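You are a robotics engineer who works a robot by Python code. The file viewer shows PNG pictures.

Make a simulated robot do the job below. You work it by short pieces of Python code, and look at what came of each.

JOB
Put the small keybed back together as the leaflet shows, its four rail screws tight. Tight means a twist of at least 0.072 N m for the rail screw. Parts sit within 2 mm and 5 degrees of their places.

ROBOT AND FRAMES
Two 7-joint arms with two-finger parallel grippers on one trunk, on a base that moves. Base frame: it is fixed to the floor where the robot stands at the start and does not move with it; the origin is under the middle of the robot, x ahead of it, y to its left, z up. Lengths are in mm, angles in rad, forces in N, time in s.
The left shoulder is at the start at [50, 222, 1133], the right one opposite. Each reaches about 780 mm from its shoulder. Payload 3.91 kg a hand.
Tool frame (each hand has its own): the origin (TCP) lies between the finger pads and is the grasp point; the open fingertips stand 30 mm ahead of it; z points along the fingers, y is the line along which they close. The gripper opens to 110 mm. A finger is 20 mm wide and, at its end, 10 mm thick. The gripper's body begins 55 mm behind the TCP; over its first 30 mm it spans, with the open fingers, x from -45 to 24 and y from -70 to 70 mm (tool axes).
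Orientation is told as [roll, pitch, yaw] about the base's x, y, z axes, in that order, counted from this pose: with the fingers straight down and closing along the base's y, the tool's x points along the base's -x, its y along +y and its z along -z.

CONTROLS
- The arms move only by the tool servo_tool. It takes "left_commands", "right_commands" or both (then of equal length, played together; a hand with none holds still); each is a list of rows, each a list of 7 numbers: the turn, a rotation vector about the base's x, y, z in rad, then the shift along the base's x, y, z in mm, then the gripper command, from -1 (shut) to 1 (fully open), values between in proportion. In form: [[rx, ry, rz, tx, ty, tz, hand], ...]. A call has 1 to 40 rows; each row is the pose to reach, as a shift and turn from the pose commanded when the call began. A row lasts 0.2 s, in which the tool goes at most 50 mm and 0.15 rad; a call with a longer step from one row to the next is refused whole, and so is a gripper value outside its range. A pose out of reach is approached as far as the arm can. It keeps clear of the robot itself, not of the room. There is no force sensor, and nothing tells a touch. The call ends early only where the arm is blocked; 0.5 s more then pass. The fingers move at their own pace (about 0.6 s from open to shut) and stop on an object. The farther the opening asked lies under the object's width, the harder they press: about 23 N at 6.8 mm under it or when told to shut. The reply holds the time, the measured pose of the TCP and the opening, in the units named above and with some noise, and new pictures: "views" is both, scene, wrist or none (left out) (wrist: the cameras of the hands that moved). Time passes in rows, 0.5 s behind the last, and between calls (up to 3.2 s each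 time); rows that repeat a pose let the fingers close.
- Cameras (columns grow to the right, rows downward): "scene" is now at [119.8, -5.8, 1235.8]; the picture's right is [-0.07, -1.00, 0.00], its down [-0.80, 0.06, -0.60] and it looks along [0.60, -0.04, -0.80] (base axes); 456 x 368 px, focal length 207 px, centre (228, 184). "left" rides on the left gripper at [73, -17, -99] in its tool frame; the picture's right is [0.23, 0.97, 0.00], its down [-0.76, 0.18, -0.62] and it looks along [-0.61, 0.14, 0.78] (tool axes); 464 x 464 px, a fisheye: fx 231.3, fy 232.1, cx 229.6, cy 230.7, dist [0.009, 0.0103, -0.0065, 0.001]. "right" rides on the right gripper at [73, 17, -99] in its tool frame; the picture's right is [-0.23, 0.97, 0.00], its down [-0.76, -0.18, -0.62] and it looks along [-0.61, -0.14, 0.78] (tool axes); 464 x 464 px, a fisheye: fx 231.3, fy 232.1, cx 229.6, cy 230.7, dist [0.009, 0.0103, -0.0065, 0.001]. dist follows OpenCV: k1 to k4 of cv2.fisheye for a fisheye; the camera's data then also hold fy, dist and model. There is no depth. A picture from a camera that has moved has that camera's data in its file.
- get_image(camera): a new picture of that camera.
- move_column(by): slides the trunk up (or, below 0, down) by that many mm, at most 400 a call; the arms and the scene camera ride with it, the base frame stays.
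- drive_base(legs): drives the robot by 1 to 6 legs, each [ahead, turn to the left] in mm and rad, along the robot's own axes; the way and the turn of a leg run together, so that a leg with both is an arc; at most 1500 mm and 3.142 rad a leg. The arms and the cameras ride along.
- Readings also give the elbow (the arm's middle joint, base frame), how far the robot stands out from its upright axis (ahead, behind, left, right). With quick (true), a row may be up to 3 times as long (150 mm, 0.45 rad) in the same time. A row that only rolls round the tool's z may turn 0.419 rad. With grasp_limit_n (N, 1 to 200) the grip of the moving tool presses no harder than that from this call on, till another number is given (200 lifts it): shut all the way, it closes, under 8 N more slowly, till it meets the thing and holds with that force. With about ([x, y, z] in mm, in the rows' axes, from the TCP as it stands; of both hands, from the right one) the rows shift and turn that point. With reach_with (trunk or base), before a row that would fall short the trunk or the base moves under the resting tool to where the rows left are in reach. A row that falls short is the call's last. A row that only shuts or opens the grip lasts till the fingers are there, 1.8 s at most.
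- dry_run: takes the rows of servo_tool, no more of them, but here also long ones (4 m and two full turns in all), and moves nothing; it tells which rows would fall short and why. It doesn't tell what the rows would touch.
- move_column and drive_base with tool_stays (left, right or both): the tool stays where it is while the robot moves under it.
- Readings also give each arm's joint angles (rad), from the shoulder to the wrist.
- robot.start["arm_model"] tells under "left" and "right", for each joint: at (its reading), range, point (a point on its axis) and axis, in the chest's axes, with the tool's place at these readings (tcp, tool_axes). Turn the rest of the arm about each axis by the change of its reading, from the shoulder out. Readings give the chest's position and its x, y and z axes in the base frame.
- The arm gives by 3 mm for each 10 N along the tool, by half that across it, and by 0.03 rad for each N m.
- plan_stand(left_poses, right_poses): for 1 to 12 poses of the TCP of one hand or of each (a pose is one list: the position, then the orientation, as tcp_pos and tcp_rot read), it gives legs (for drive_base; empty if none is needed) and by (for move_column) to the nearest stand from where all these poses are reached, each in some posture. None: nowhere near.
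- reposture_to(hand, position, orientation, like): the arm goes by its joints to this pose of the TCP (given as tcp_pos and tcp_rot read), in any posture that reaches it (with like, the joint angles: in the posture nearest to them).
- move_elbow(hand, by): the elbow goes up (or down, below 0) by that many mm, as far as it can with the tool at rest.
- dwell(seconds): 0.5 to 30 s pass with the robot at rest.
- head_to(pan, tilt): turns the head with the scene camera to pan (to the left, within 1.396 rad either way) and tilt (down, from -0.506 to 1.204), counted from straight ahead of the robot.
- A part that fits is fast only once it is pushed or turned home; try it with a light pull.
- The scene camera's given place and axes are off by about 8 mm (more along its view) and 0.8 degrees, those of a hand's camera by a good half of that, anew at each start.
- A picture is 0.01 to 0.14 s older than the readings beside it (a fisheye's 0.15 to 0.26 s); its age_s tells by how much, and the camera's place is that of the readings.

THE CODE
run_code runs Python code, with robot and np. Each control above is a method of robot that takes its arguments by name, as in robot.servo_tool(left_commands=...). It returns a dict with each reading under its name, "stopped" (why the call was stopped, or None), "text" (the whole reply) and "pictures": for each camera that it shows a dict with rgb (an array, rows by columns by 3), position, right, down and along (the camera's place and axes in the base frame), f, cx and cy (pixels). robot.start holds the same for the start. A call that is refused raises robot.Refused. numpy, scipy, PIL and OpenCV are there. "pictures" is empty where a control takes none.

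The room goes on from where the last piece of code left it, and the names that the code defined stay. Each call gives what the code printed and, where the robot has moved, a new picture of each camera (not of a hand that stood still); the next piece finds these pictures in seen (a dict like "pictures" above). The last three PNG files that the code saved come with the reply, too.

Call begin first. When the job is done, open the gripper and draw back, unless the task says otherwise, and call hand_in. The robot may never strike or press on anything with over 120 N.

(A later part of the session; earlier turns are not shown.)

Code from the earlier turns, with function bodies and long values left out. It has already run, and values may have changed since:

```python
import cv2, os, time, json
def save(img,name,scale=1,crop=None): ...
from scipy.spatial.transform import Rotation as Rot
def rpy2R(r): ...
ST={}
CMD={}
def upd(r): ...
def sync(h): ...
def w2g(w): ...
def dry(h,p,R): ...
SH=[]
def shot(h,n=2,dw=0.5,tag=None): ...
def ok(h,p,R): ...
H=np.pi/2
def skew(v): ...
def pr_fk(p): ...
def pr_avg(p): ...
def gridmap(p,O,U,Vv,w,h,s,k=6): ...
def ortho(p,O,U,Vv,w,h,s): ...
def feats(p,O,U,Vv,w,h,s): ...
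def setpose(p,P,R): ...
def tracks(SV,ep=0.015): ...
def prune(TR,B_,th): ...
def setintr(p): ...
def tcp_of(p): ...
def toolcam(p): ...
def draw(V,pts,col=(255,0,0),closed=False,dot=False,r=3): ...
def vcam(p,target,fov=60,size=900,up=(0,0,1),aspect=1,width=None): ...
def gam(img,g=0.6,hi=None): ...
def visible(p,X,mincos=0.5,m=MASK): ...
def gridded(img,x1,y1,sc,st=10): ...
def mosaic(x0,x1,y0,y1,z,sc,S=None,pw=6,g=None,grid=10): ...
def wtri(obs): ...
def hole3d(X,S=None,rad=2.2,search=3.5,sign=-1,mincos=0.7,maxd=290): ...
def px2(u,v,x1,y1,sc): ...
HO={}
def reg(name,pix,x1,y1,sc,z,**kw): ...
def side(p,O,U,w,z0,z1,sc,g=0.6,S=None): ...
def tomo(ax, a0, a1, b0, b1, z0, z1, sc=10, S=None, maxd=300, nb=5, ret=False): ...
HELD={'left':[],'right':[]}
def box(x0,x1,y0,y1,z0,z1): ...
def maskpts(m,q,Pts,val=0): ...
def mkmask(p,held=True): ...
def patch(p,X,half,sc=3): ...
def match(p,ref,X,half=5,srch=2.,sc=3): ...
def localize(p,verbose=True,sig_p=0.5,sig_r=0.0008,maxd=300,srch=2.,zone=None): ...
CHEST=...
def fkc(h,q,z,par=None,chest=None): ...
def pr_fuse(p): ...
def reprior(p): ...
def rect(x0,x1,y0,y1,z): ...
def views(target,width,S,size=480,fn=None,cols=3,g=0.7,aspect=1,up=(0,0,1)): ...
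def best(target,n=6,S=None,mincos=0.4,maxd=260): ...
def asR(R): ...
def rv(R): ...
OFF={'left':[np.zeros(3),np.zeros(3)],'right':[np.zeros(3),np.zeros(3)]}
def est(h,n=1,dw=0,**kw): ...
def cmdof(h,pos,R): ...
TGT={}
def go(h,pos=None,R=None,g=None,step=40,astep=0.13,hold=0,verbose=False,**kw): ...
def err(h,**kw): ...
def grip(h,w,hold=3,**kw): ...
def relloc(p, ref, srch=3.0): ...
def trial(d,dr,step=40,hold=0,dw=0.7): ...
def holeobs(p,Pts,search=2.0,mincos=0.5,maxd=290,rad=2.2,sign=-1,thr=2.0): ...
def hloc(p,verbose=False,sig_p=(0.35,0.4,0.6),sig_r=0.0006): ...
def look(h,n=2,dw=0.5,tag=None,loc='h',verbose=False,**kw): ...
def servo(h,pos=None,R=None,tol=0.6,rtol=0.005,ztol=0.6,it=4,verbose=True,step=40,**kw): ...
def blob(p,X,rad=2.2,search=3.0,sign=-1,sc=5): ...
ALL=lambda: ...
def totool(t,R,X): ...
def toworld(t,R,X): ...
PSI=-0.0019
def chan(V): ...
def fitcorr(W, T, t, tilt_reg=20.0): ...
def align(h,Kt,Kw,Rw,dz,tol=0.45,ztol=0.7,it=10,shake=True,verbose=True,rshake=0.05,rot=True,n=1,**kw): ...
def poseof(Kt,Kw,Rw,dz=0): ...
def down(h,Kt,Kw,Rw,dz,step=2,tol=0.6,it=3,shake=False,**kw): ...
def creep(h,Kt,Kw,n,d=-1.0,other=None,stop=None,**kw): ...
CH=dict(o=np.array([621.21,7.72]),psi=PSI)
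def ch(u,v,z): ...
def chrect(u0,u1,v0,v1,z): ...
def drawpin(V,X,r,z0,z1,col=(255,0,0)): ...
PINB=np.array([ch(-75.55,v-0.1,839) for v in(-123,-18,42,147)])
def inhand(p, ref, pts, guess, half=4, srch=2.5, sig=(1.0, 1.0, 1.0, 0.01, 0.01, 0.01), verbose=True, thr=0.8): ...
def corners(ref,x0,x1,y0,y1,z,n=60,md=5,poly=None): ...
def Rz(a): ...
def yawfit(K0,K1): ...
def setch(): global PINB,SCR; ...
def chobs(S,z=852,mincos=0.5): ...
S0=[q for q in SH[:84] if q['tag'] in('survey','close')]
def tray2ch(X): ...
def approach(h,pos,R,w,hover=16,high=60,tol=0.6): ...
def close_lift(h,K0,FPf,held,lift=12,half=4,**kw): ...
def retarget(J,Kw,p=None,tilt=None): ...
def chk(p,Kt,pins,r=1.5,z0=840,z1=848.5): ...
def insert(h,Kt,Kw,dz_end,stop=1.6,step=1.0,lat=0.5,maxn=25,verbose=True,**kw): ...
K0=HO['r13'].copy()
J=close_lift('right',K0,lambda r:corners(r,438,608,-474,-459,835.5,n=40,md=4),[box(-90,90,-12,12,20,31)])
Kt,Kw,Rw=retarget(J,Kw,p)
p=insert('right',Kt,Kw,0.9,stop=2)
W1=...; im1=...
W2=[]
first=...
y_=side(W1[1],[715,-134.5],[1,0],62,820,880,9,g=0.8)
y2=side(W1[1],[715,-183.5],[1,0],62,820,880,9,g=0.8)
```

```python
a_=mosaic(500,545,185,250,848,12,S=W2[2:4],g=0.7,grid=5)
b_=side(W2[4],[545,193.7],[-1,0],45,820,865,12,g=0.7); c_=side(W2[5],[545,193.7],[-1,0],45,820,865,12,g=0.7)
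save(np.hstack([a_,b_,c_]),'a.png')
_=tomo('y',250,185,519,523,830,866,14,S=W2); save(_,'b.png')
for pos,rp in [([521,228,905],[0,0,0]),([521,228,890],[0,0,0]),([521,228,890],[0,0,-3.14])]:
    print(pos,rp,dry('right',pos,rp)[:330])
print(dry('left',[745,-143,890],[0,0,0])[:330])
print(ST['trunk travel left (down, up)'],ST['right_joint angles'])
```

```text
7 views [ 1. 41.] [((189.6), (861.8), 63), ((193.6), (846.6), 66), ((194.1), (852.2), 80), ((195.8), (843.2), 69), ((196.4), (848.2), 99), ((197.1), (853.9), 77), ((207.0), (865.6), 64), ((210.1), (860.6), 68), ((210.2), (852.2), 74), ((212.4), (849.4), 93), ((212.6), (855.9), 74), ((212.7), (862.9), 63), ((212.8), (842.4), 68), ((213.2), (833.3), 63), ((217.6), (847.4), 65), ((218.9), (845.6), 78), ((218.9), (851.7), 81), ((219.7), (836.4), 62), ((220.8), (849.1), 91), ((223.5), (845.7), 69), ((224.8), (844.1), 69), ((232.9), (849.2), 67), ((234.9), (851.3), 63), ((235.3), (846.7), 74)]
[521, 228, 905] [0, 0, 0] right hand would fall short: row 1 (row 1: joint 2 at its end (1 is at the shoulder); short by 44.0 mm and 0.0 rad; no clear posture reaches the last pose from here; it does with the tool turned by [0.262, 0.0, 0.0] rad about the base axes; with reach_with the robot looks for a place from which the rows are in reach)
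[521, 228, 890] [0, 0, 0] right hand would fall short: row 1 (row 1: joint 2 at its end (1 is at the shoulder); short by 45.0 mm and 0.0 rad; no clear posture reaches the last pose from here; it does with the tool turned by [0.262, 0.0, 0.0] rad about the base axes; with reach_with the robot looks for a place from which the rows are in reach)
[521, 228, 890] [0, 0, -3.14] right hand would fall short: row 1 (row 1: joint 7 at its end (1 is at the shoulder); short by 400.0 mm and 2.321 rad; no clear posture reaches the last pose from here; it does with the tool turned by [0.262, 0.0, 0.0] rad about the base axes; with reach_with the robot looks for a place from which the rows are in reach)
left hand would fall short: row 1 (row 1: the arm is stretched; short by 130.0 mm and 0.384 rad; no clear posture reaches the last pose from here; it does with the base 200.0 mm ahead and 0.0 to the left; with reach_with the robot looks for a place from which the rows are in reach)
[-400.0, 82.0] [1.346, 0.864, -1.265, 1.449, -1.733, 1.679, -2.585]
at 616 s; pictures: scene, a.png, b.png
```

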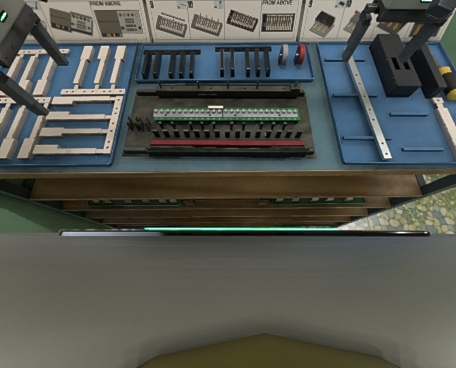

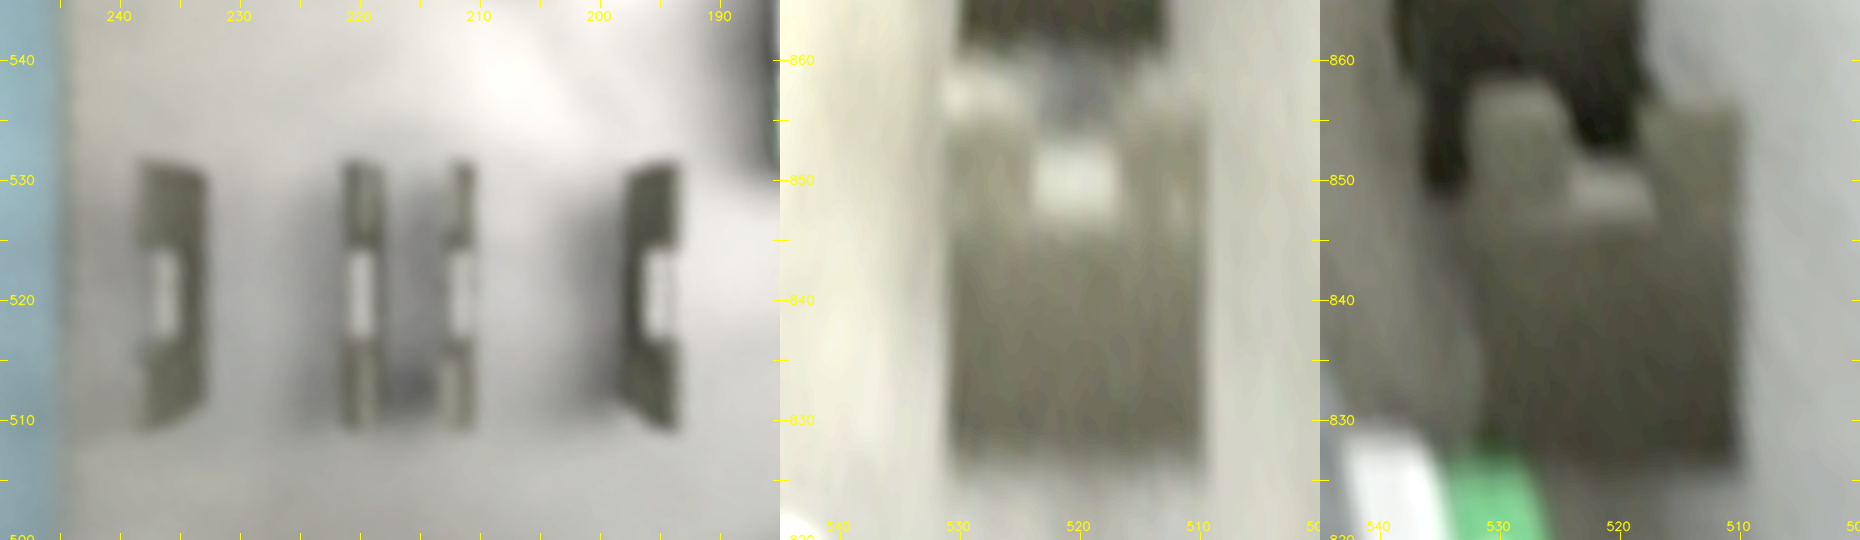

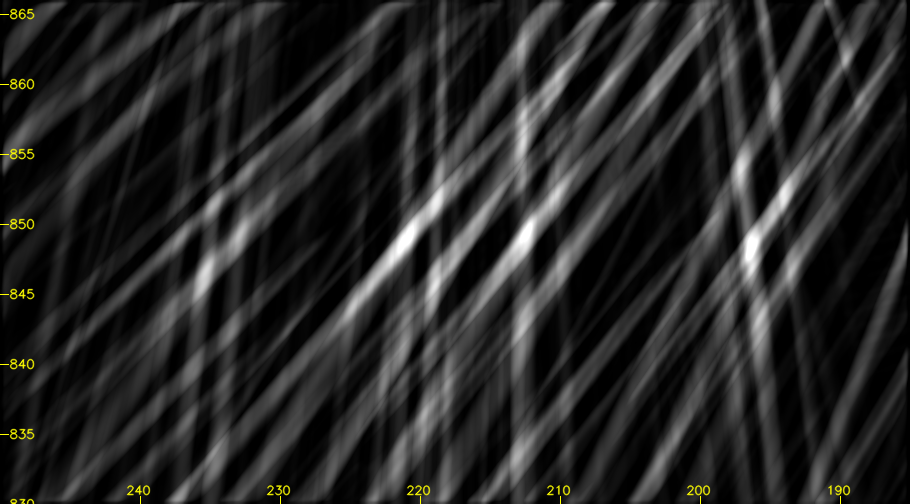

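```python
go('right',[520,-300,1000],[0,0,-0.3])
def rebase(legs):
    r=upd(robot.drive_base(legs=legs)); print(r['stopped'],ST['robot x, y, heading'],ST['chest position'],ST['chest axes'][0],ST['stands out'])
    for h in('left','right'): sync(h); OFF[h]=[np.zeros(3),np.zeros(3)]; TGT[h]=(CMD[h][0].copy(),CMD[h][1].copy())
    CHEST['xy']=np.array(ST['chest position'][:2]); CHEST['R']=Rot.from_matrix(np.array(ST['chest axes']).T).as_matrix(); CHEST['w']=0.0; CHEST['from']=len(SH)
rebase([[0,0.2]])
for pos,rp in [([520.5,228,895],[0,0,0]),([745,-143,890],[0,0,0]),([745,-188,890],[0,0,0]),([715,-434,880],[0,-0.3,0]),([715,-515,880],[0,-0.3,0]),([541,216,880],[0,-0.3,0])]:
    print(pos,rp,dry('right',pos,rp)[:200])
```

```text
None [109.4, -2.4, 0.206] [110.8, -0.0, 1161.4] [0.9795, 0.2013, 0.0] [478.0, 293.0, 559.0, 552.0]
[520.5, 228, 895] [0, 0, 0] every row is in reach
[745, -143, 890] [0, 0, 0] every row is in reach
[745, -188, 890] [0, 0, 0] every row is in reach
[715, -434, 880] [0, -0.3, 0] every row is in reach
[715, -515, 880] [0, -0.3, 0] right hand would fall short: row 1 (row 1: joint 7 at its end (1 is at the shoulder); short by 66.0 mm and 0.07 rad; another posture of the arm reaches the last pose; with reach_with the robot looks f
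[541, 216, 880] [0, -0.3, 0] every row is in reach
at 618 s; pictures: scene, right, left
```

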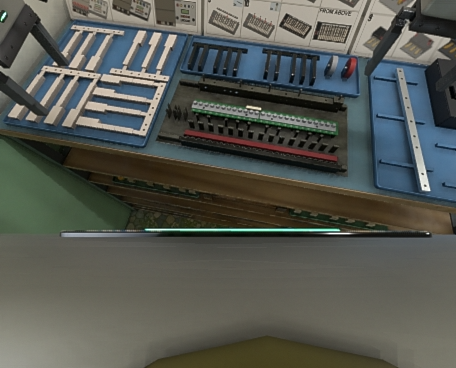

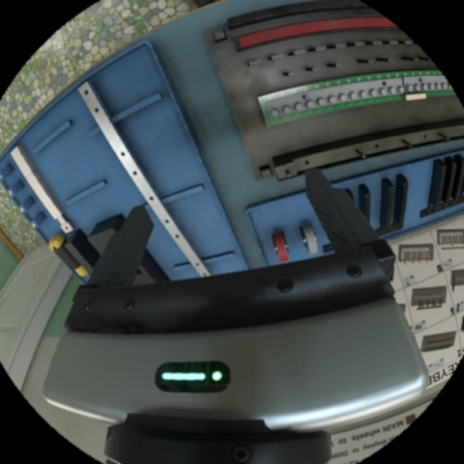

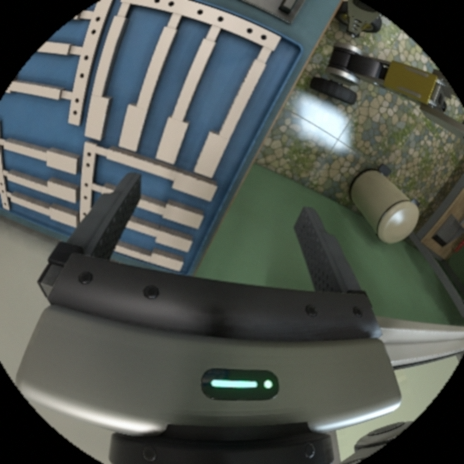

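```python
def look(h,n=2,dw=0.5,tag=None,loc='h',verbose=False,**kw):
    p=shot(h,n,dw,tag)
    if 'from' in CHEST:
        c=np.unique(np.round([q['st']['chest position'][:2] for q in SH[CHEST['from']:]],1),axis=0); CHEST['xy']=c.mean(0); CHEST['w']=len(c)/(len(c)+3.)
    p['chest']=dict(CHEST); p['wfk']=CHEST.get('w',1); reprior(p); p['mask']=mkmask(p)
    if loc=='h': hloc(p,verbose)
    elif loc: localize(p,verbose,sig_p=0.35,sig_r=0.0006,**kw)
    return p
go('left',[440,470,1020],[0,0,H])
def wheel(V,c,yaw=0,col=(0,255,0),R=None):
    th=np.linspace(0,2*np.pi,40); R=Rz(yaw) if R is None else R
    for s in(-6,6): draw(V,np.array(c)+np.c_[22*np.cos(th),np.full(40,s),22*np.sin(th)]@R.T,col)
    draw(V,np.array(c)+np.array([[0,-10.7,0],[0,10.7,0]])@R.T,(0,0,255))
WR=np.array([745.7,-187.8,847.3]); WG=np.array([745.2,-142.7,847.3])
def f(V): wheel(V,WR,0.015); wheel(V,WG,0.015)
save(views([746,-165,850],95,[W1[0],W1[2],W1[4]],size=480,cols=3,fn=f),'b.png')
p=approach('right',WR+[0,0,38.7],[0,0,0.015],22,hover=20); hloc(p,True)
save(views(WR+[0,0,10],80,[p],size=700,cols=1,fn=f),'a.png')
```

```text
servo right 2 at [ 745.79 -188.05  906.24] e [ 0.09 -0.25  0.24] [-2.7 -3.6 -1.7] n 4
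  servo right 0 at [ 746.08 -188.37  886.04] e [ 0.38 -0.57  0.04] [-2.2 -3.5 -1.3] n 4
  hloc n 4 res [0.   0.07 0.01 0.02] d [-0.19 -0.17  0.15] [ 0.06 -0.15  0.03]
at 627 s; pictures: scene, right, left, b.png, a.png
```

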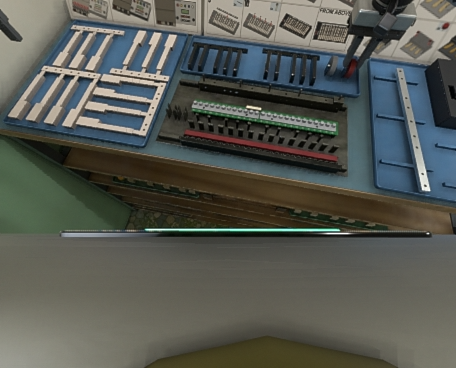

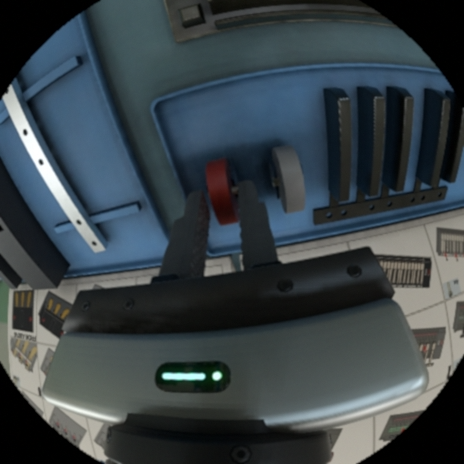

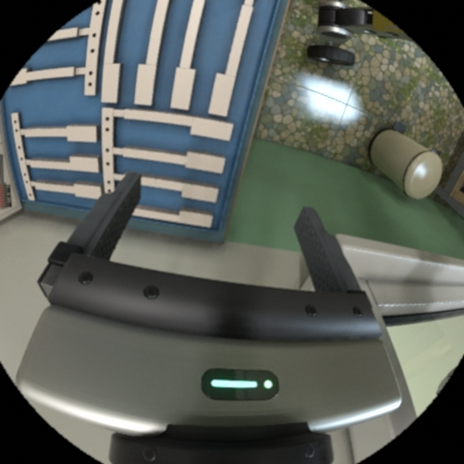

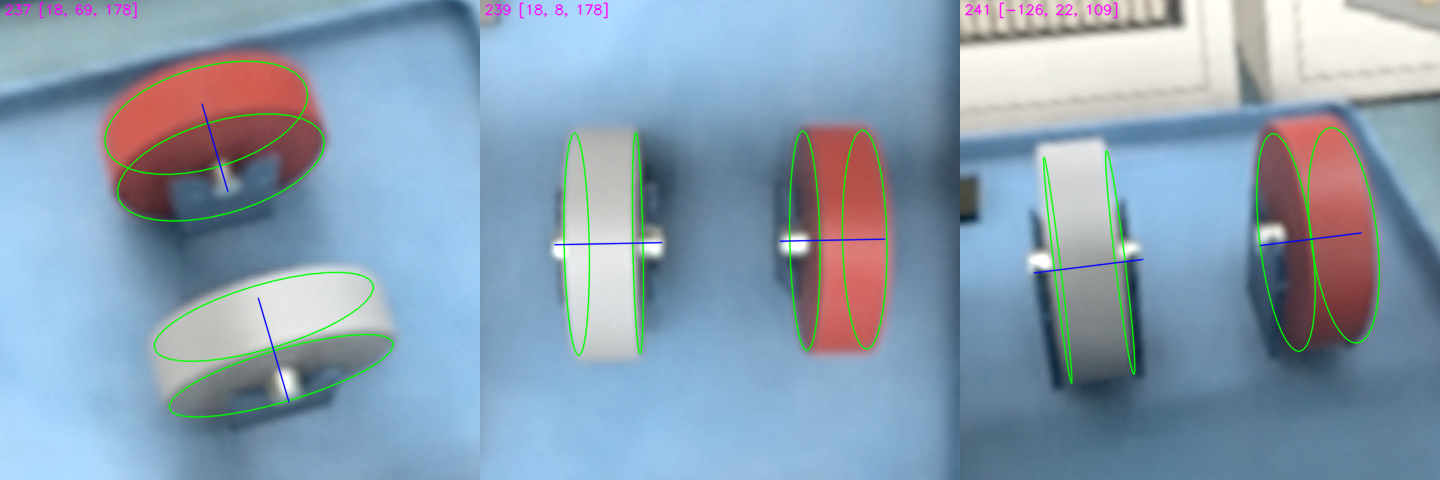

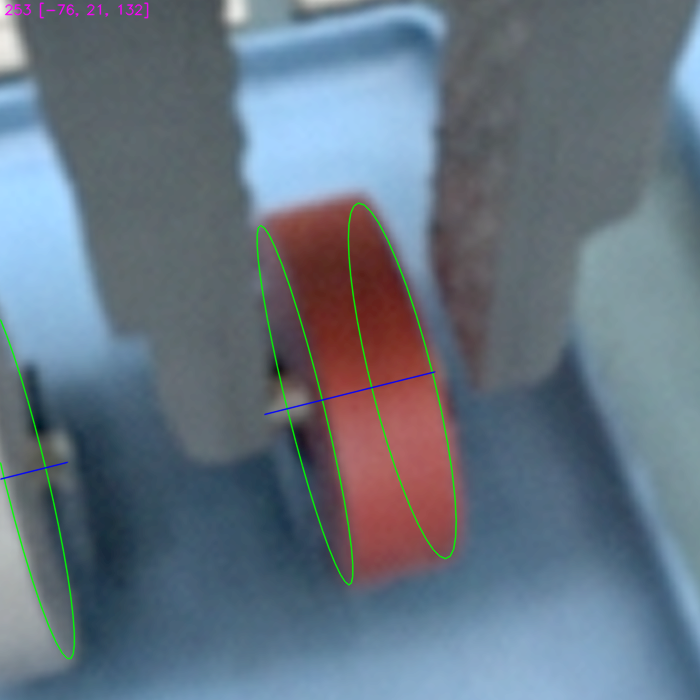

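```python
def wheel(V,c,yaw=0,col=(0,255,0),R=None):
    th=np.linspace(0,2*np.pi,40); R=Rz(yaw) if R is None else R
    for s in(-6.2,6.2): draw(V,np.array(c)+np.c_[22.8*np.cos(th),np.full(40,s),22.8*np.sin(th)]@R.T,col)
    draw(V,np.array(c)+np.array([[0,-10.7,0],[0,10.7,0]])@R.T,(0,0,255))
WR=np.array([745.7,-188.2,848.2]); WG=np.array([745.1,-142.4,848.2])
grip('right',0,hold=4); pg=look('right',n=2); tg,Rg=tcp_of(pg); wt=totool(tg,Rg,WR); wt[1]=0; print(wt)
go('right',TGT['right'][0]+[0,0,20],step=3); go('right',TGT['right'][0]+[0,0,45],step=15); HELD['right']=[box(-24,24,-12,12,14,62)]
FK_={'red':np.array([520.5,228.1,849.8]),'grey':np.array([520.5,203.2,849.8])}
Kt=wt+np.array([[0,0,0],[20,0,0],[-20,0,0],[0,0,20]]); Rw=rpy2R([0,0,PSI]); Kw=FK_['red']+(Kt-wt)@Rw.T
go('right',[560,0,950],Rw); go('right',poseof(Kt,Kw,Rw,60),Rw)
p=down('right',Kt,Kw,Rw,36,step=10,tol=0.5,it=4); hloc(p,True); t,R=tcp_of(p)
def forks(V):
    for y in(236.3,219.9,211.4,195): draw(V,rect(516.8,524.3,y-1.5,y+1.5,847),(255,0,0),closed=True)
def f(V): wheel(V,toworld(t,R,wt),R=R); forks(V)
save(views([520,222,868],100,[p],size=800,cols=1,fn=f),'a.png')
```

```text
grip right asked 0 reads 10.9
[ 0.28  0.   37.68]
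  align 0 mean [-0.5  -0.17  0.26] lat 0.58 latr 0.08 zspread 0.03 er [-5.6  0.8 -0.8] n 11
  align 1 mean [ 0.23  0.4  -0.18] lat 0.51 latr 0.08 zspread 0.03 er [-5.   0.7 -1.2] n 11
  align 2 mean [ 0.3   0.35 -0.14] lat 0.50 latr 0.08 zspread 0.02 er [-5.   0.6 -1.3] n 11
  align 3 mean [ 0.28  0.38 -0.16] lat 0.52 latr 0.08 zspread 0.02 er [-5.   0.6 -1.2] n 11
  align 4 mean [-0.46  0.35  0.09] lat 0.61 latr 0.08 zspread 0.02 er [-5.6 -0.5 -0.9] n 11
  hloc n 11 res [0.04 0.12 0.17 0.18 0.09 0.15 0.08 0.05 0.1  0.17 0.08] d [-0.01  0.83  0.24] [ 0.09  0.5  -0.14]
at 641 s; pictures: scene, right, a.png
```

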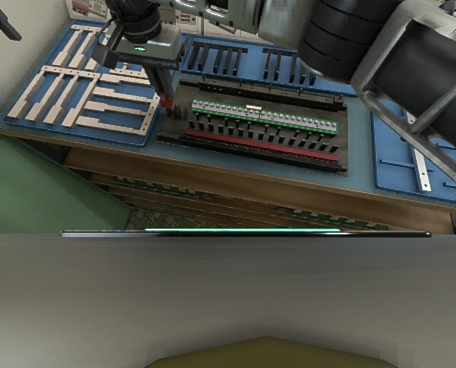

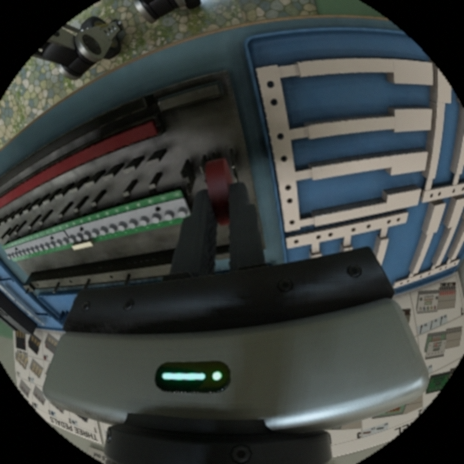

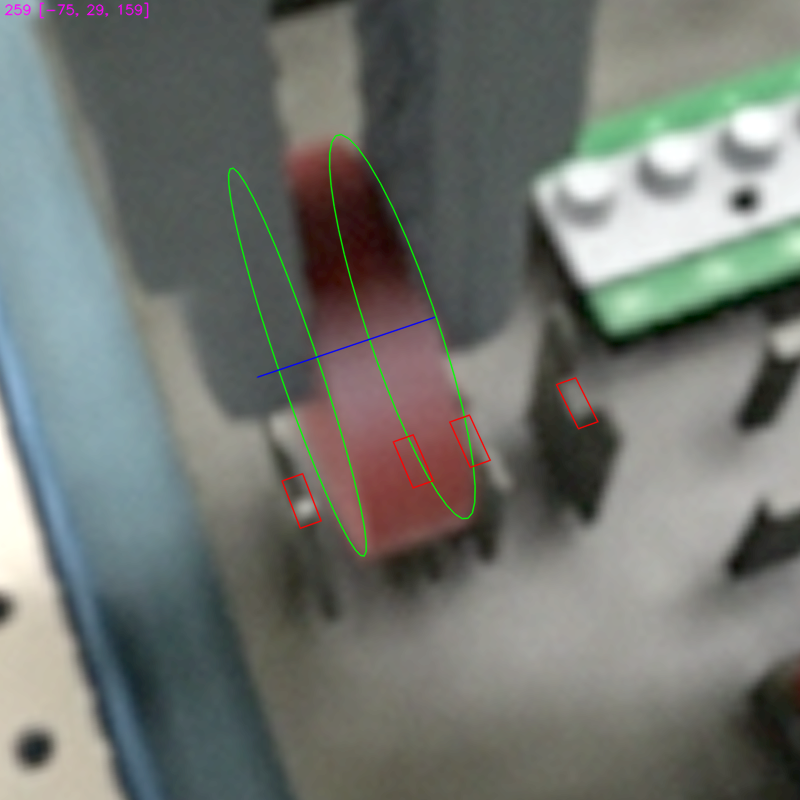

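```python
p=down('right',Kt,Kw,Rw,30.5,step=2,tol=0.4,it=5,shake=True)
p=insert('right',Kt,Kw,24,stop=1.8,lat=0.4)
if p['e'][:,2].mean()<25.5:
    p=insert('right',Kt,Kw,5,stop=2.2,step=3)
    if p['e'][:,2].mean()<6: p=insert('right',Kt,Kw,-0.5,stop=1.6)
t,R=tcp_of(p)
save(views([520,222,850],90,[p],size=700,cols=1,fn=f),'a.png')
```

```text
align 0 mean [-0.19 -0.54  0.48] lat 0.66 latr 0.10 zspread 0.01 er [-6.7 -0.1 -1.3] n 11
  align 1 mean [-0.18  0.35 -0.26] lat 0.44 latr 0.09 zspread 0.01 er [-6.2 -0.3 -1. ] n 11
  align 2 mean [ 0.84 -0.06 -0.  ] lat 0.86 latr 0.10 zspread 0.01 er [-6.6 -0.3 -1.2] n 11
  align 3 mean [-0.14 -0.46  0.04] lat 0.56 latr 0.09 zspread 0.00 er [-6.  -0.  -1.4] n 11
  align 4 mean [-0.21  0.55 -0.61] lat 0.65 latr 0.10 zspread 0.02 er [-6.5  0.5 -1.5] n 11
  align 5 mean [-0.04 -0.06  0.03] lat 0.17 latr 0.10 zspread 0.03 er [-6.8  0.7 -1.2] n 11
  ins [-0.17  0.03 30.48] lat 0.19 lag 0.98 er [-6.7  0.7 -1.2] n 11
  ins [-0.14 -0.08 29.36] lat 0.23 lag 0.86 er [-6.6  0.4 -0.9] n 11
  ins [-0.22 -0.02 27.72] lat 0.25 lag 0.22 er [-6.1  0.3 -1.2] n 11
  ins [-0.25  0.02 26.65] lat 0.26 lag 0.15 er [-6.3  0.2 -0.9] n 11
  ins [-0.28  0.1  25.51] lat 0.32 lag 0.00 er [-7.3 -0.  -1.2] n 12
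  ins [-0.31  0.14 25.52] lat 0.37 lag 1.02 er [-7.2 -0.2 -1.1] n 12
  ins [-0.29  0.03 24.52] lat 0.30 lag 1.02 er [-6.7  0.3 -0.9] n 12
  ins [-0.38  0.05 23.41] lat 0.39 lag 0.91 er [-6.7  0.4 -0.9] n 12
  reached
  ins [-0.34  0.12 20.88] lat 0.38 lag 1.38 er [-6.3  0.4 -1.1] n 12
  ins [-0.2  -0.69 17.8 ] lat 0.80 lag 1.30 er [-5.6 -0.1 -1.4] n 11
  ins [-1.26 -0.66 14.73] lat 1.47 lag 1.23 er [-6.1  0.4 -1.9] n 8
  ins [-0.26 -0.66 11.48] lat 0.80 lag 0.98 er [-6.6  0.2 -1.3] n 7
  ins [ 0.36 -0.07  8.33] lat 0.41 lag 0.83 er [-6.6 -0.6 -0.7] n 8
  ins [ 0.55 -0.08  5.18] lat 0.59 lag 0.68 er [-6.5 -0.5 -0.9] n 8
  reached
  ins [ 0.39 -0.12  4.37] lat 0.45 lag 0.87 er [-7.2  0.3 -1.2] n 8
  ins [0.08 0.98 3.07] lat 1.03 lag 0.57 er [-6.5  0.2 -1.2] n 8
  ins [0.24 0.88 1.97] lat 0.96 lag 0.47 er [-6.6  0.4 -0.9] n 9
  ins [ 0.28 -0.08  0.84] lat 0.34 lag 0.34 er [-6.9 -0.5 -1.4] n 8
  ins [ 0.2  -0.48  0.35] lat 0.62 lag 0.84 er [-6.9 -0.2 -1.6] n 9
  ins [ 0.21 -0.32  0.18] lat 0.46 lag 1.68 er [-5.2 -0.2 -1.6] n 9
  resistance
at 670 s; pictures: scene, right, a.png
```

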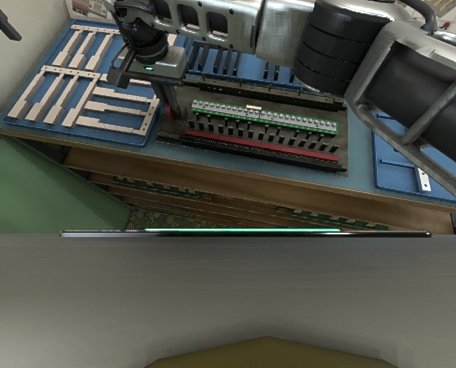

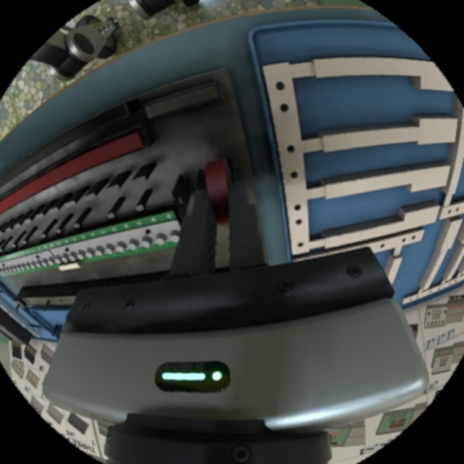

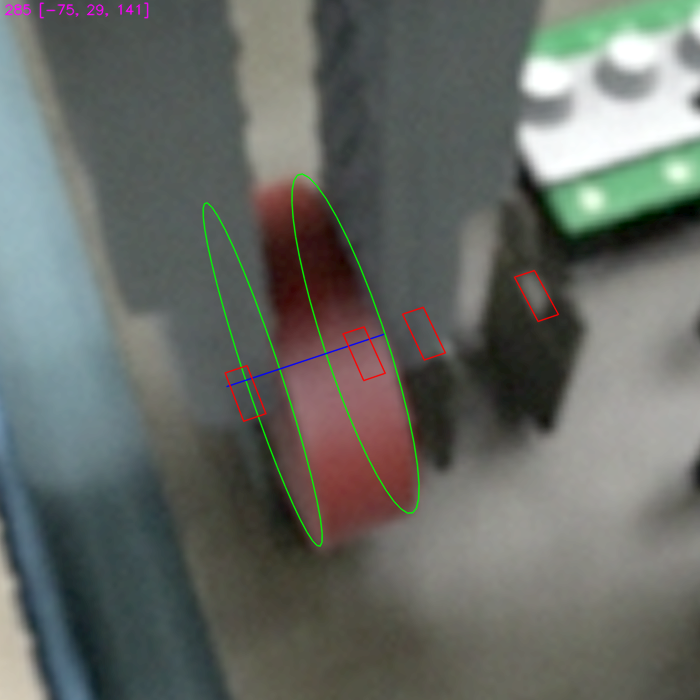

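```python
go('right',TGT['right'][0]+[0,0,1],g=w2g(18),hold=3); HELD['right']=[]
go('right',TGT['right'][0]+[0,0,22],step=4); go('right',TGT['right'][0]+[0,0,25],g=w2g(60),hold=2); q=look('right',n=3,tag='close')
def f(V): wheel(V,FK_['red'],PSI); forks(V)
im1=views([520,222,850],90,[q],size=700,cols=1,fn=f)
go('right',[560,0,950],g=w2g(22))
p=approach('right',WG+[0,0,37.8],[0,0,0.015],22,hover=20)
grip('right',0,hold=4); pg=look('right',n=2); tg,Rg=tcp_of(pg); wt=totool(tg,Rg,WG); print(wt); wt[1]=0
go('right',TGT['right'][0]+[0,0,20],step=3); go('right',TGT['right'][0]+[0,0,45],step=15); HELD['right']=[box(-24,24,-12,12,14,62)]
Kt=wt+np.array([[0,0,0],[20,0,0],[-20,0,0],[0,0,20]]); Rw=rpy2R([0,0,PSI]); Kw=FK_['grey']+(Kt-wt)@Rw.T
go('right',[560,0,950],Rw); go('right',poseof(Kt,Kw,Rw,62),Rw)
p=servo('right',poseof(Kt,Kw,Rw,50),Rw,step=10)
p=down('right',Kt,Kw,Rw,31,step=5,tol=0.4,it=6,shake=True); t,R=tcp_of(p)
def f(V): wheel(V,toworld(t,R,wt),R=R); forks(V)
save(np.hstack([im1,views([520,210,865],100,[p],size=700,cols=1,fn=f)]),'a.png')
```

```text
servo right 3 at [ 745.41 -142.89  905.26] e [ 0.31 -0.49 -0.74] [-3.3 -3.4 -0.1] n 4
  servo right 0 at [ 744.85 -142.13  885.66] e [-0.25  0.27 -0.34] [-3.4 -3.8  1.7] n 3
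  grip right asked 0 reads 11.0
[-0.06 -0.11 37.51]
  servo right 2 at [519.87 203.19 937.27] e [-0.56 -0.01 -0.04] [-1.7 -4.6 -0.1] n 8
  align 0 mean [-0.4  -0.29  0.68] lat 0.51 latr 0.06 zspread 0.14 er [-1.5 -3.6  0.2] n 10
  align 1 mean [-0.58 -0.28 -0.38] lat 0.66 latr 0.05 zspread 0.13 er [-0.9 -3.4  0.2] n 10
  align 2 mean [0.89 0.15 0.22] lat 0.95 latr 0.05 zspread 0.13 er [-1.6 -3.3  0.2] n 10
  align 3 mean [-0.07 -0.06  0.08] lat 0.11 latr 0.05 zspread 0.13 er [-1.1 -3.3  0.1] n 10
at 702 s; pictures: scene, right, a.png
```

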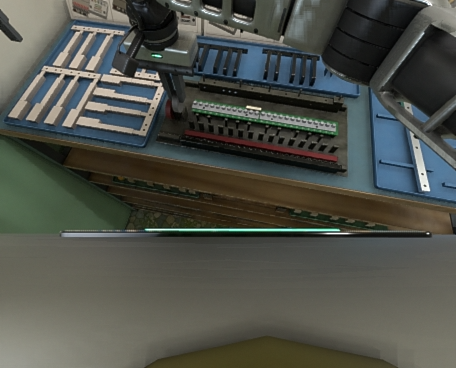

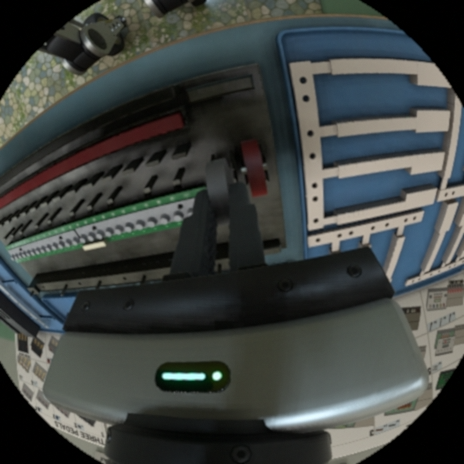

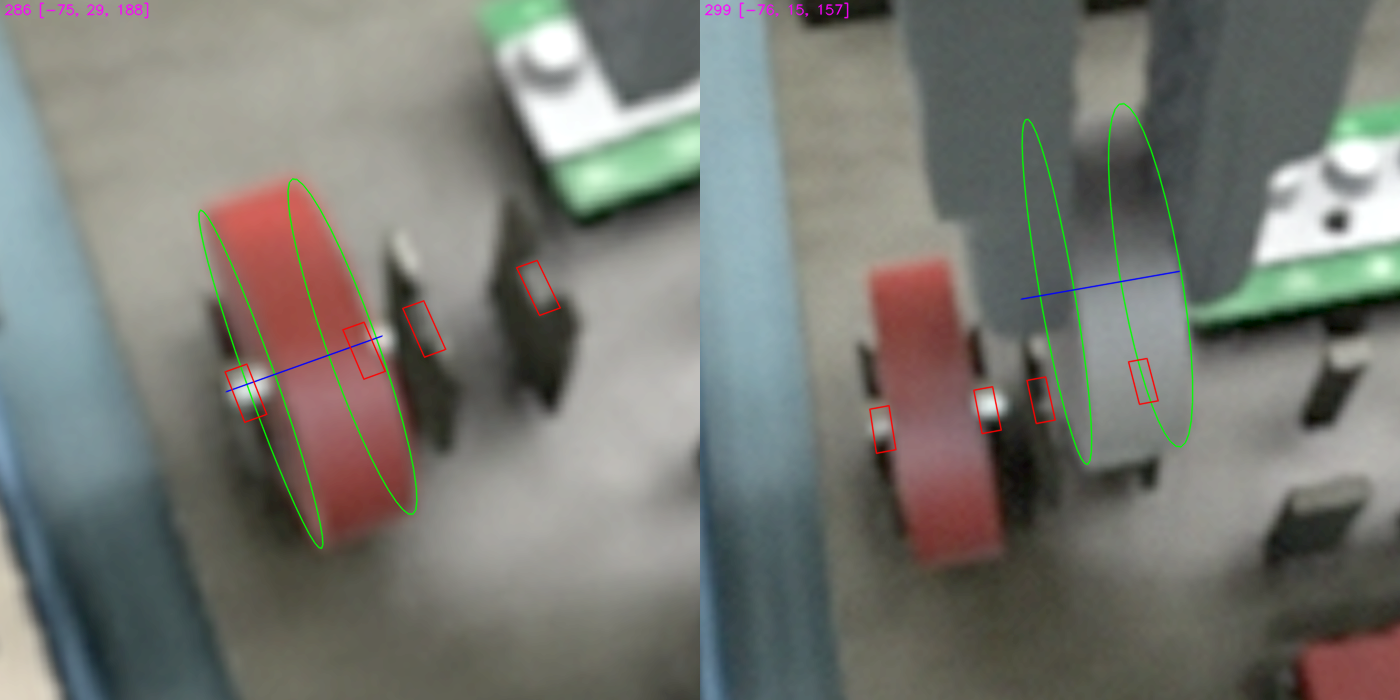

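```python
p=insert('right',Kt,Kw,24,stop=1.8,lat=0.45,step=1.5,verbose=False); print(p['e'].mean(0))
if p['e'][:,2].mean()<25.5:
    p=insert('right',Kt,Kw,5,stop=2.2,step=3,verbose=False); print(p['e'].mean(0))
    if p['e'][:,2].mean()<6: p=insert('right',Kt,Kw,0,stop=1.6)
if p['e'][:,2].mean()<1.2:
    go('right',TGT['right'][0]+[0,0,0.7],g=w2g(14.6),hold=3); HELD['right']=[]; print(ST['right_width'])
    go('right',TGT['right'][0]+[0,0,20],step=3); go('right',TGT['right'][0]+[0,0,25],g=w2g(80),hold=2); q=look('right',n=3,tag='close')
    go('right',[530,130,925],[0,0,-0.5]); q2=look('right',n=3,tag='close')
    def f(V): wheel(V,FK_['red'],PSI); wheel(V,FK_['grey'],PSI)
    save(views([520,215,850],90,[q,q2],size=700,cols=2,fn=f),'a.png')
```

```text
reached
[-0.19  0.2  22.53]
  reached
[-0.49 -0.36  5.04]
  ins [ 0.2  -0.33  3.56] lat 0.44 lag -0.94 er [-1.5 -3.9 -0.5] n 9
  ins [ 0.29 -0.41  2.37] lat 0.55 lag -1.13 er [-0.8 -3.5 -0.3] n 9
  ins [ 0.28 -0.37  1.33] lat 0.52 lag -1.17 er [-1.5 -3.2  0.1] n 9
  ins [ 0.27 -0.39  0.2 ] lat 0.52 lag -1.30 er [-1.7 -3.5  0.2] n 9
  reached
15.3
at 723 s; pictures: scene, right, a.png
```

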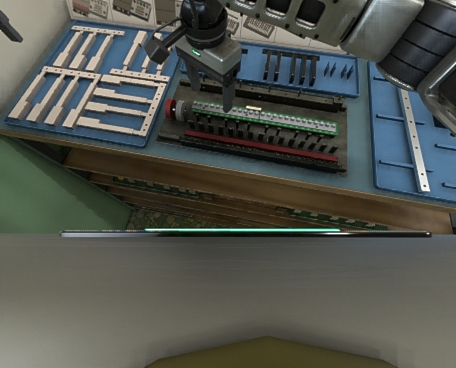

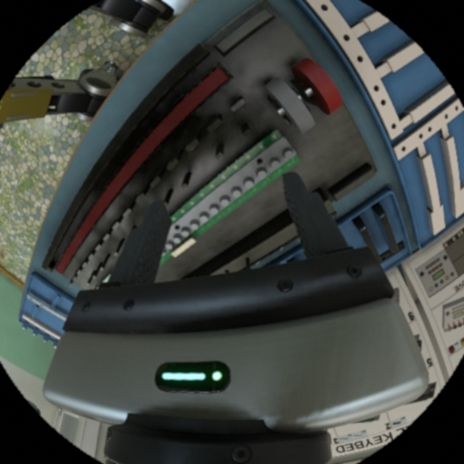

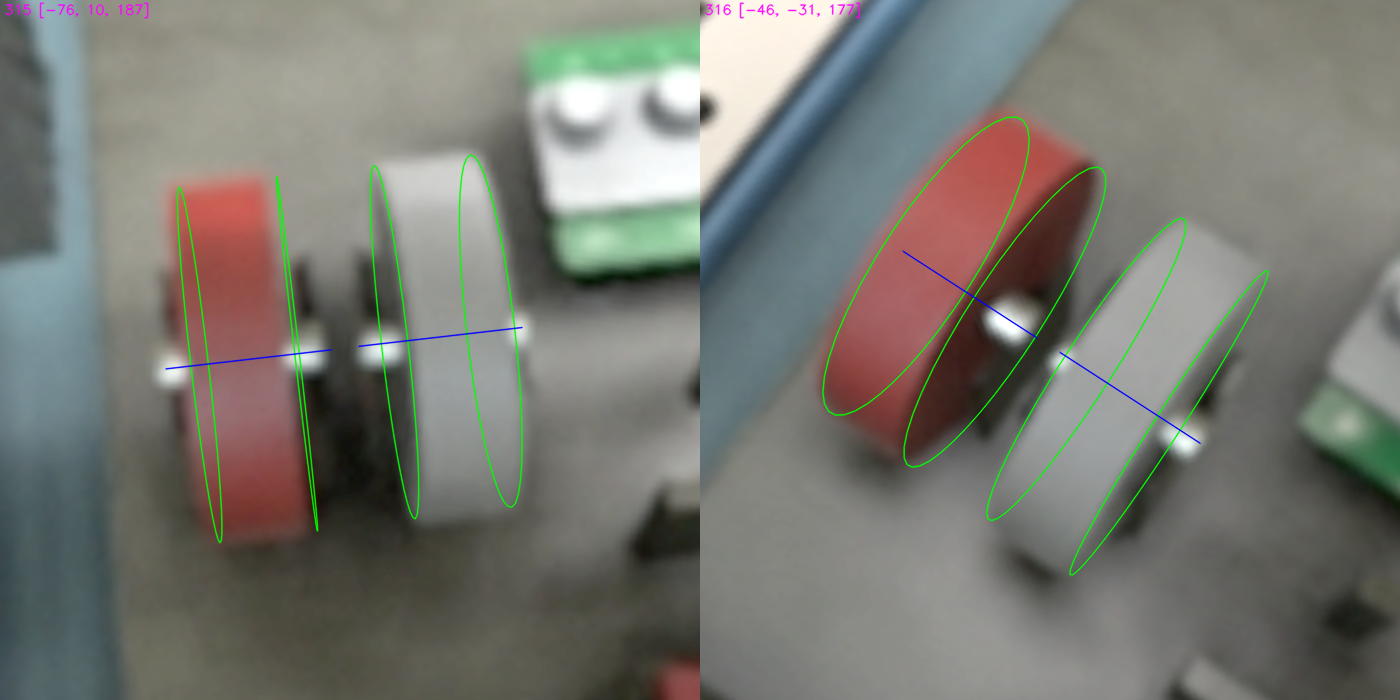

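```python
def tour(h,poses,n=3,verbose=False,first_up=0):
    out=[]
    for pos,rp in poses:
        o,t=ok(h,*cmdof(h,pos,rp))
        if not o: print('skip',pos,rp,t[:110]); continue
        go(h,pos,rp); out.append(look(h,n=n,tag='close',verbose=verbose))
    return out
N2=tour('right',[([520,205,935],[0,0,0]),([600,195,935],[0,0,0]),([680,160,935],[0,0,0]),([600,120,935],[0,0,-H]),([600,-30,935],[0,0,-H]),([560,-200,935],[0,0,-H]),([500,-200,925],[0,0,0]),([660,-200,925],[0,0,0])])
print(chobs(N2))
N3=tour('right',[([660,-400,940],[0,0,-0.3]),([730,-430,940],[0,-0.35,-0.3]),([700,-430,940],[0,0,-H]),([660,-520,940],[0,0,-H]),([690,-480,945],[0,0,-2.6]),([600,-470,935],[0,-0.6,-0.2])])
go('right',[620,-380,960],[0,0,-0.3])
S_=N3+[q for q in S0 if q['name']=='right']
save(mosaic(600,830,-545,-385,863.8,5.5,S=S_,g=0.7),'a.png')
save(np.hstack([mosaic(435,645,170,260,838,6,S=N2,g=0.7),mosaic(435,645,-210,-150,838,6,S=N2,g=0.7)]),'b.png')
```

```text
skip [680, 160, 935] [0, 0, 0] right hand would fall short: row 1 (row 1: joint 2 at its end (1 is at the shoulder); short by 31.0 mm and 0.0
[[317.     0.     5.    -0.39  -0.49]
 [318.     0.    10.    -0.28  -0.33]
 [318.     1.    10.    -0.35  -0.49]
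 [319.     0.     0.    -0.37  -0.14]
 [319.     1.     0.    -0.45   0.18]
 [320.     1.     0.    -0.33   0.25]
 [320.     2.     0.    -0.29   0.18]
 [320.     3.     0.    -0.38   0.39]
 [321.     3.     0.     0.16  -0.25]
 [323.     2.     5.    -0.33   0.39]
 [323.     3.     5.    -0.26   0.01]]
at 755 s; pictures: scene, right, a.png, b.png
```

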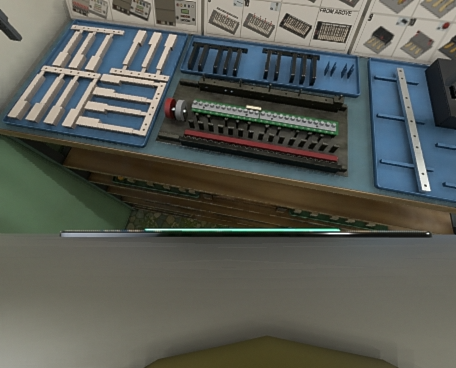

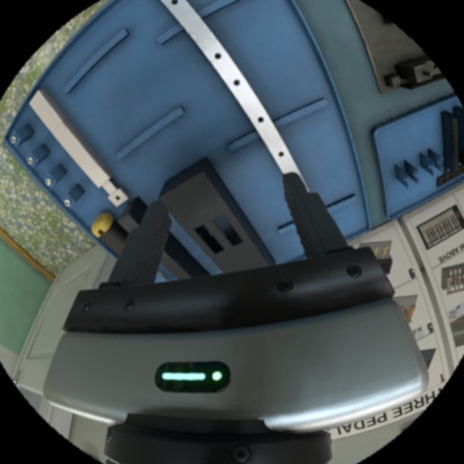

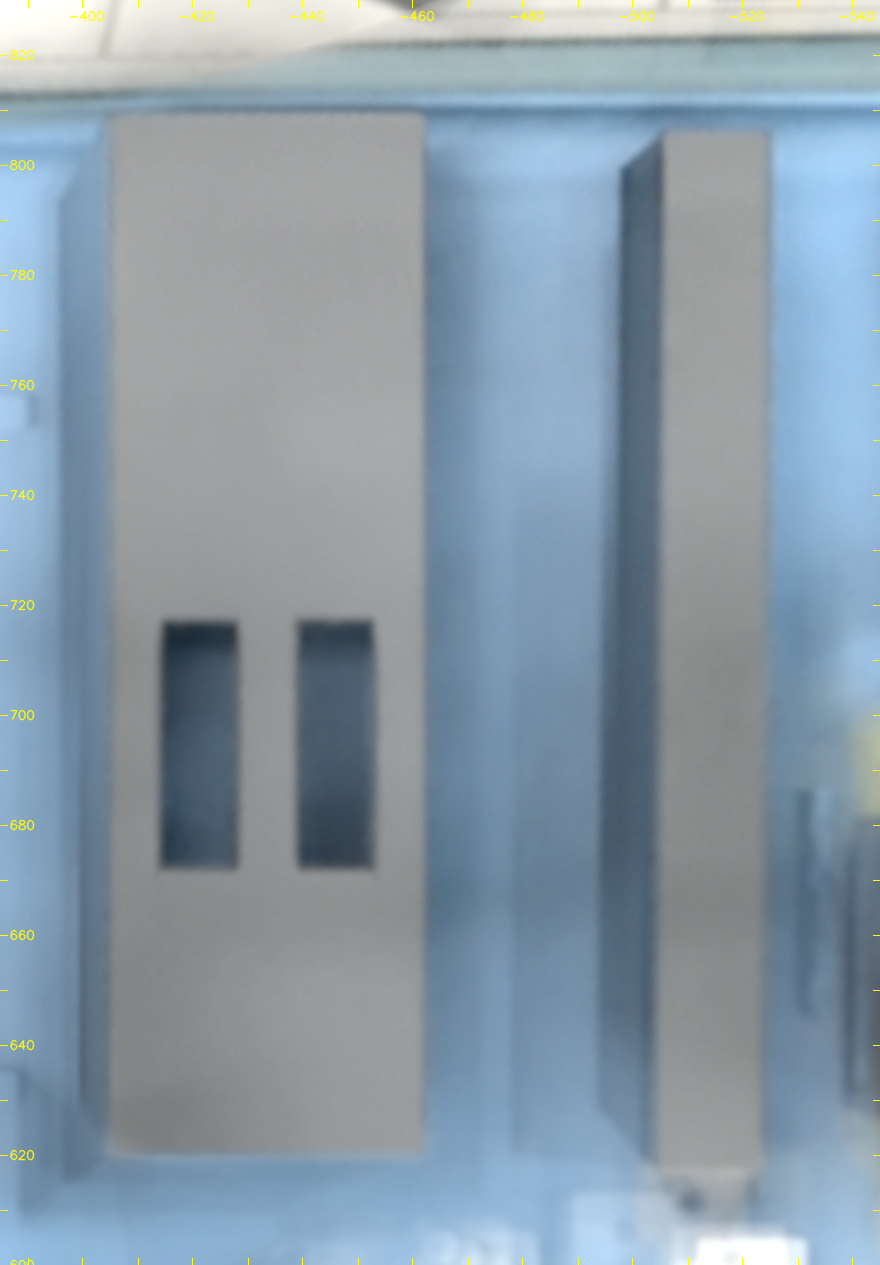

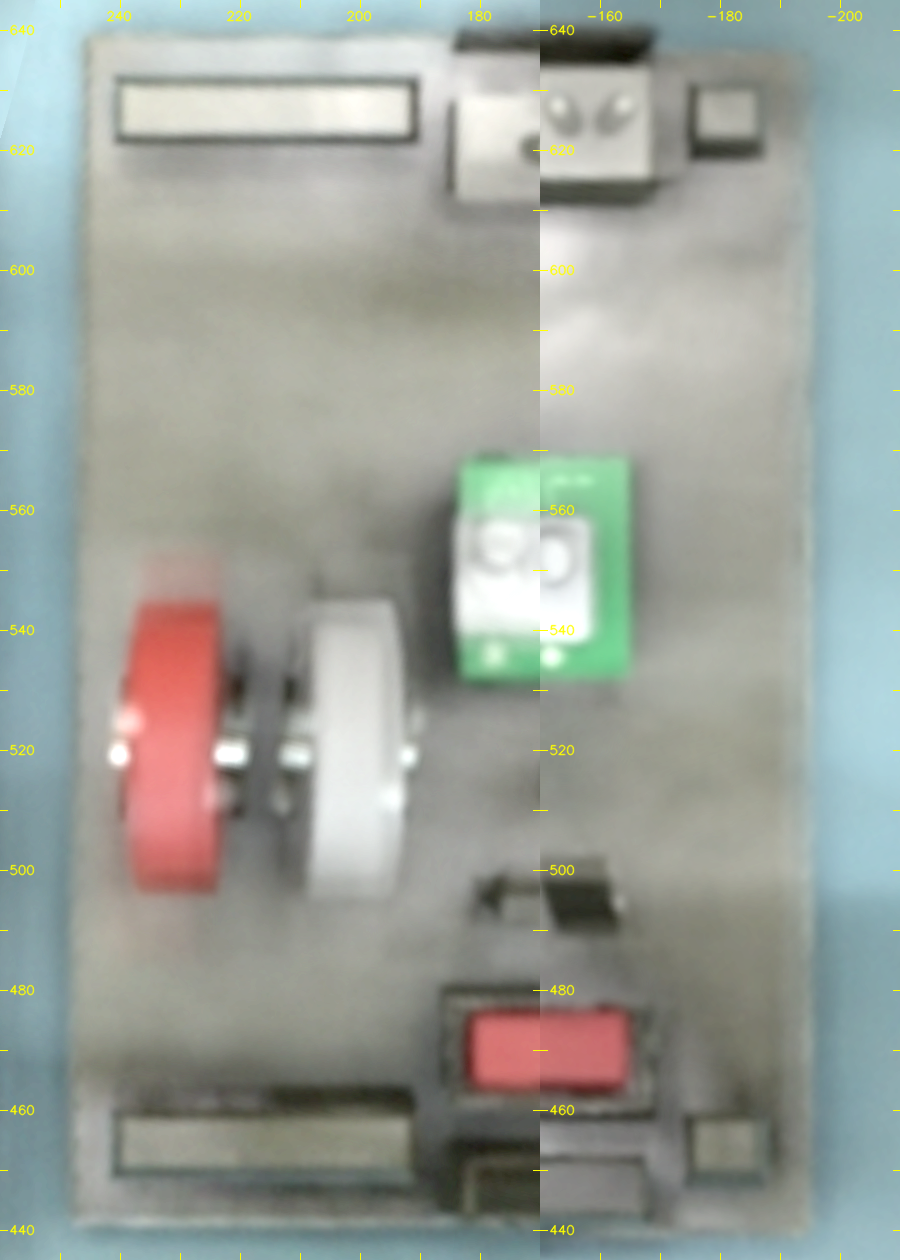

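```python
CH['o']=CH['o']+[-0.33,0]; setch()
for q in N2: hloc(q)
print(N2[1]['position'],N2[0]['position'])
def prof(p,X0,X1,wd,chan=None,n=None):
    X0,X1=np.array(X0,float),np.array(X1,float); L=np.linalg.norm(X1-X0); U=(X1-X0)/L; Wd=np.cross([0,0,1],U)
    im=ortho(p,X0-Wd*wd/2,U,Wd,L,wd,10).astype(np.float32).mean(0); g=im@(np.array([.3,.59,.11]) if chan is None else np.array(chan))
    d=np.gradient(cv2.GaussianBlur(g[:,None],(0,0),2).ravel())*10; a=np.abs(d); ax=int(np.argmax(np.abs(U)))
    return [(round(float(X0[ax]+U[ax]*i/10),1),int(d[i])) for i in range(1,len(d)-1) if a[i]>a[i-1] and a[i]>=a[i+1] and a[i]>max(3,0.15*a.max())]
q=N2[1]
for x,z in((520.3,872.6),(505,866.7),(535.6,866.7)): print('wheels',x,prof(q,[x,250,z],[x,185,z],3))
save(np.hstack([mosaic(490,550,185,250,872.6,10,S=[q],g=0.7,grid=5),mosaic(490,550,185,250,850,10,S=[q],g=0.7,grid=5)]),'a.png')
ims=[tomo('y',250,180,625,628,820,850,8,S=N2+W2),tomo('x',610,645,205,230,820,850,8,S=N2+W2),tomo('x',435,470,205,230,820,850,8,S=N2+W2),tomo('y',-165,-200,453,456,820,850,8,S=N2+[x for x in SH[140:200] if x['tag']=='close'])]
save(np.hstack(ims),'b.png')
```

```text
[ 523.81  217.43 1038.77] [ 443.83  226.37 1037.65]
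wheels 520.3 [(241.7, 12), (237.3, 64), (235.2, -67), (222.9, 68), (218.8, -70), (213.9, 42), (210.3, -27), (208.8, 15), (197.3, 16), (195.3, -50)]
wheels 505 [(242.0, 4), (223.8, -7), (222.2, 8), (214.4, -4), (209.4, 30), (197.1, -22)]
wheels 535.6 [(242.4, 11), (235.1, -7), (223.4, -7), (210.8, -6), (209.3, 25), (196.9, -36), (188.2, 17), (185.5, 6)]
8 views [-3. 38.] [((180.4), (849.4), 64), ((180.5), (837.0), 73), ((180.5), (840.6), 49), ((180.5), (843.2), 52), ((180.5), (845.9), 68), ((182.4), (832.8), 77), ((184.0), (843.5), 63), ((184.4), (845.4), 62), ((184.9), (830.0), 68), ((185.1), (849.8), 81), ((185.2), (833.6), 53), ((186.2), (842.5), 51), ((186.6), (848.1), 71), ((189.2), (822.1), 54), ((189.4), (823.9), 54), ((190.0), (839.2), 99), ((190.4), (842.2), 80), ((191.5), (834.9), 100), ((191.9), (838.6), 83), ((193.6), (830.6), 65), ((203.9), (824.6), 54), ((207.5), (820.5), 64), ((239.1), (839.0), 69), ((242.0), (825.5), 69)]
9 views [ 2. 54.] [((613.5), (831.9), 46), ((620.5), (838.2), 52), ((620.5), (841.5), 57), ((620.6), (826.4), 97), ((620.6), (845.1), 48), ((620.8), (849.6), 55), ((622.1), (824.8), 100), ((622.2), (836.2), 62), ((629.9), (845.6), 51), ((631.9), (844.5), 48), ((632.2), (837.5), 44)]
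8 views [-40.   2.] [((442.5), (825.0), 54), ((448.2), (824.9), 57), ((450.5), (838.4), 76), ((452.5), (849.4), 51), ((456.8), (821.2), 51), ((458.8), (838.4), 98), ((459.9), (825.1), 100), ((462.2), (843.9), 53), ((463.1), (849.6), 65)]
3 views [-35.  -1.] [((-175.8), (831.1), 60), ((-175.6), (836.5), 93), ((-175.5), (823.2), 72), ((-174.1), (839.2), 100), ((-173.9), (826.1), 73), ((-171.5), (842.6), 60), ((-171.0), (830.6), 54), ((-170.1), (844.9), 53), ((-169.4), (833.1), 60), ((-167.5), (836.2), 63), ((-166.2), (849.6), 45), ((-166.1), (845.0), 49), ((-165.9), (838.9), 71)]
at 755 s; pictures: a.png, b.png
```

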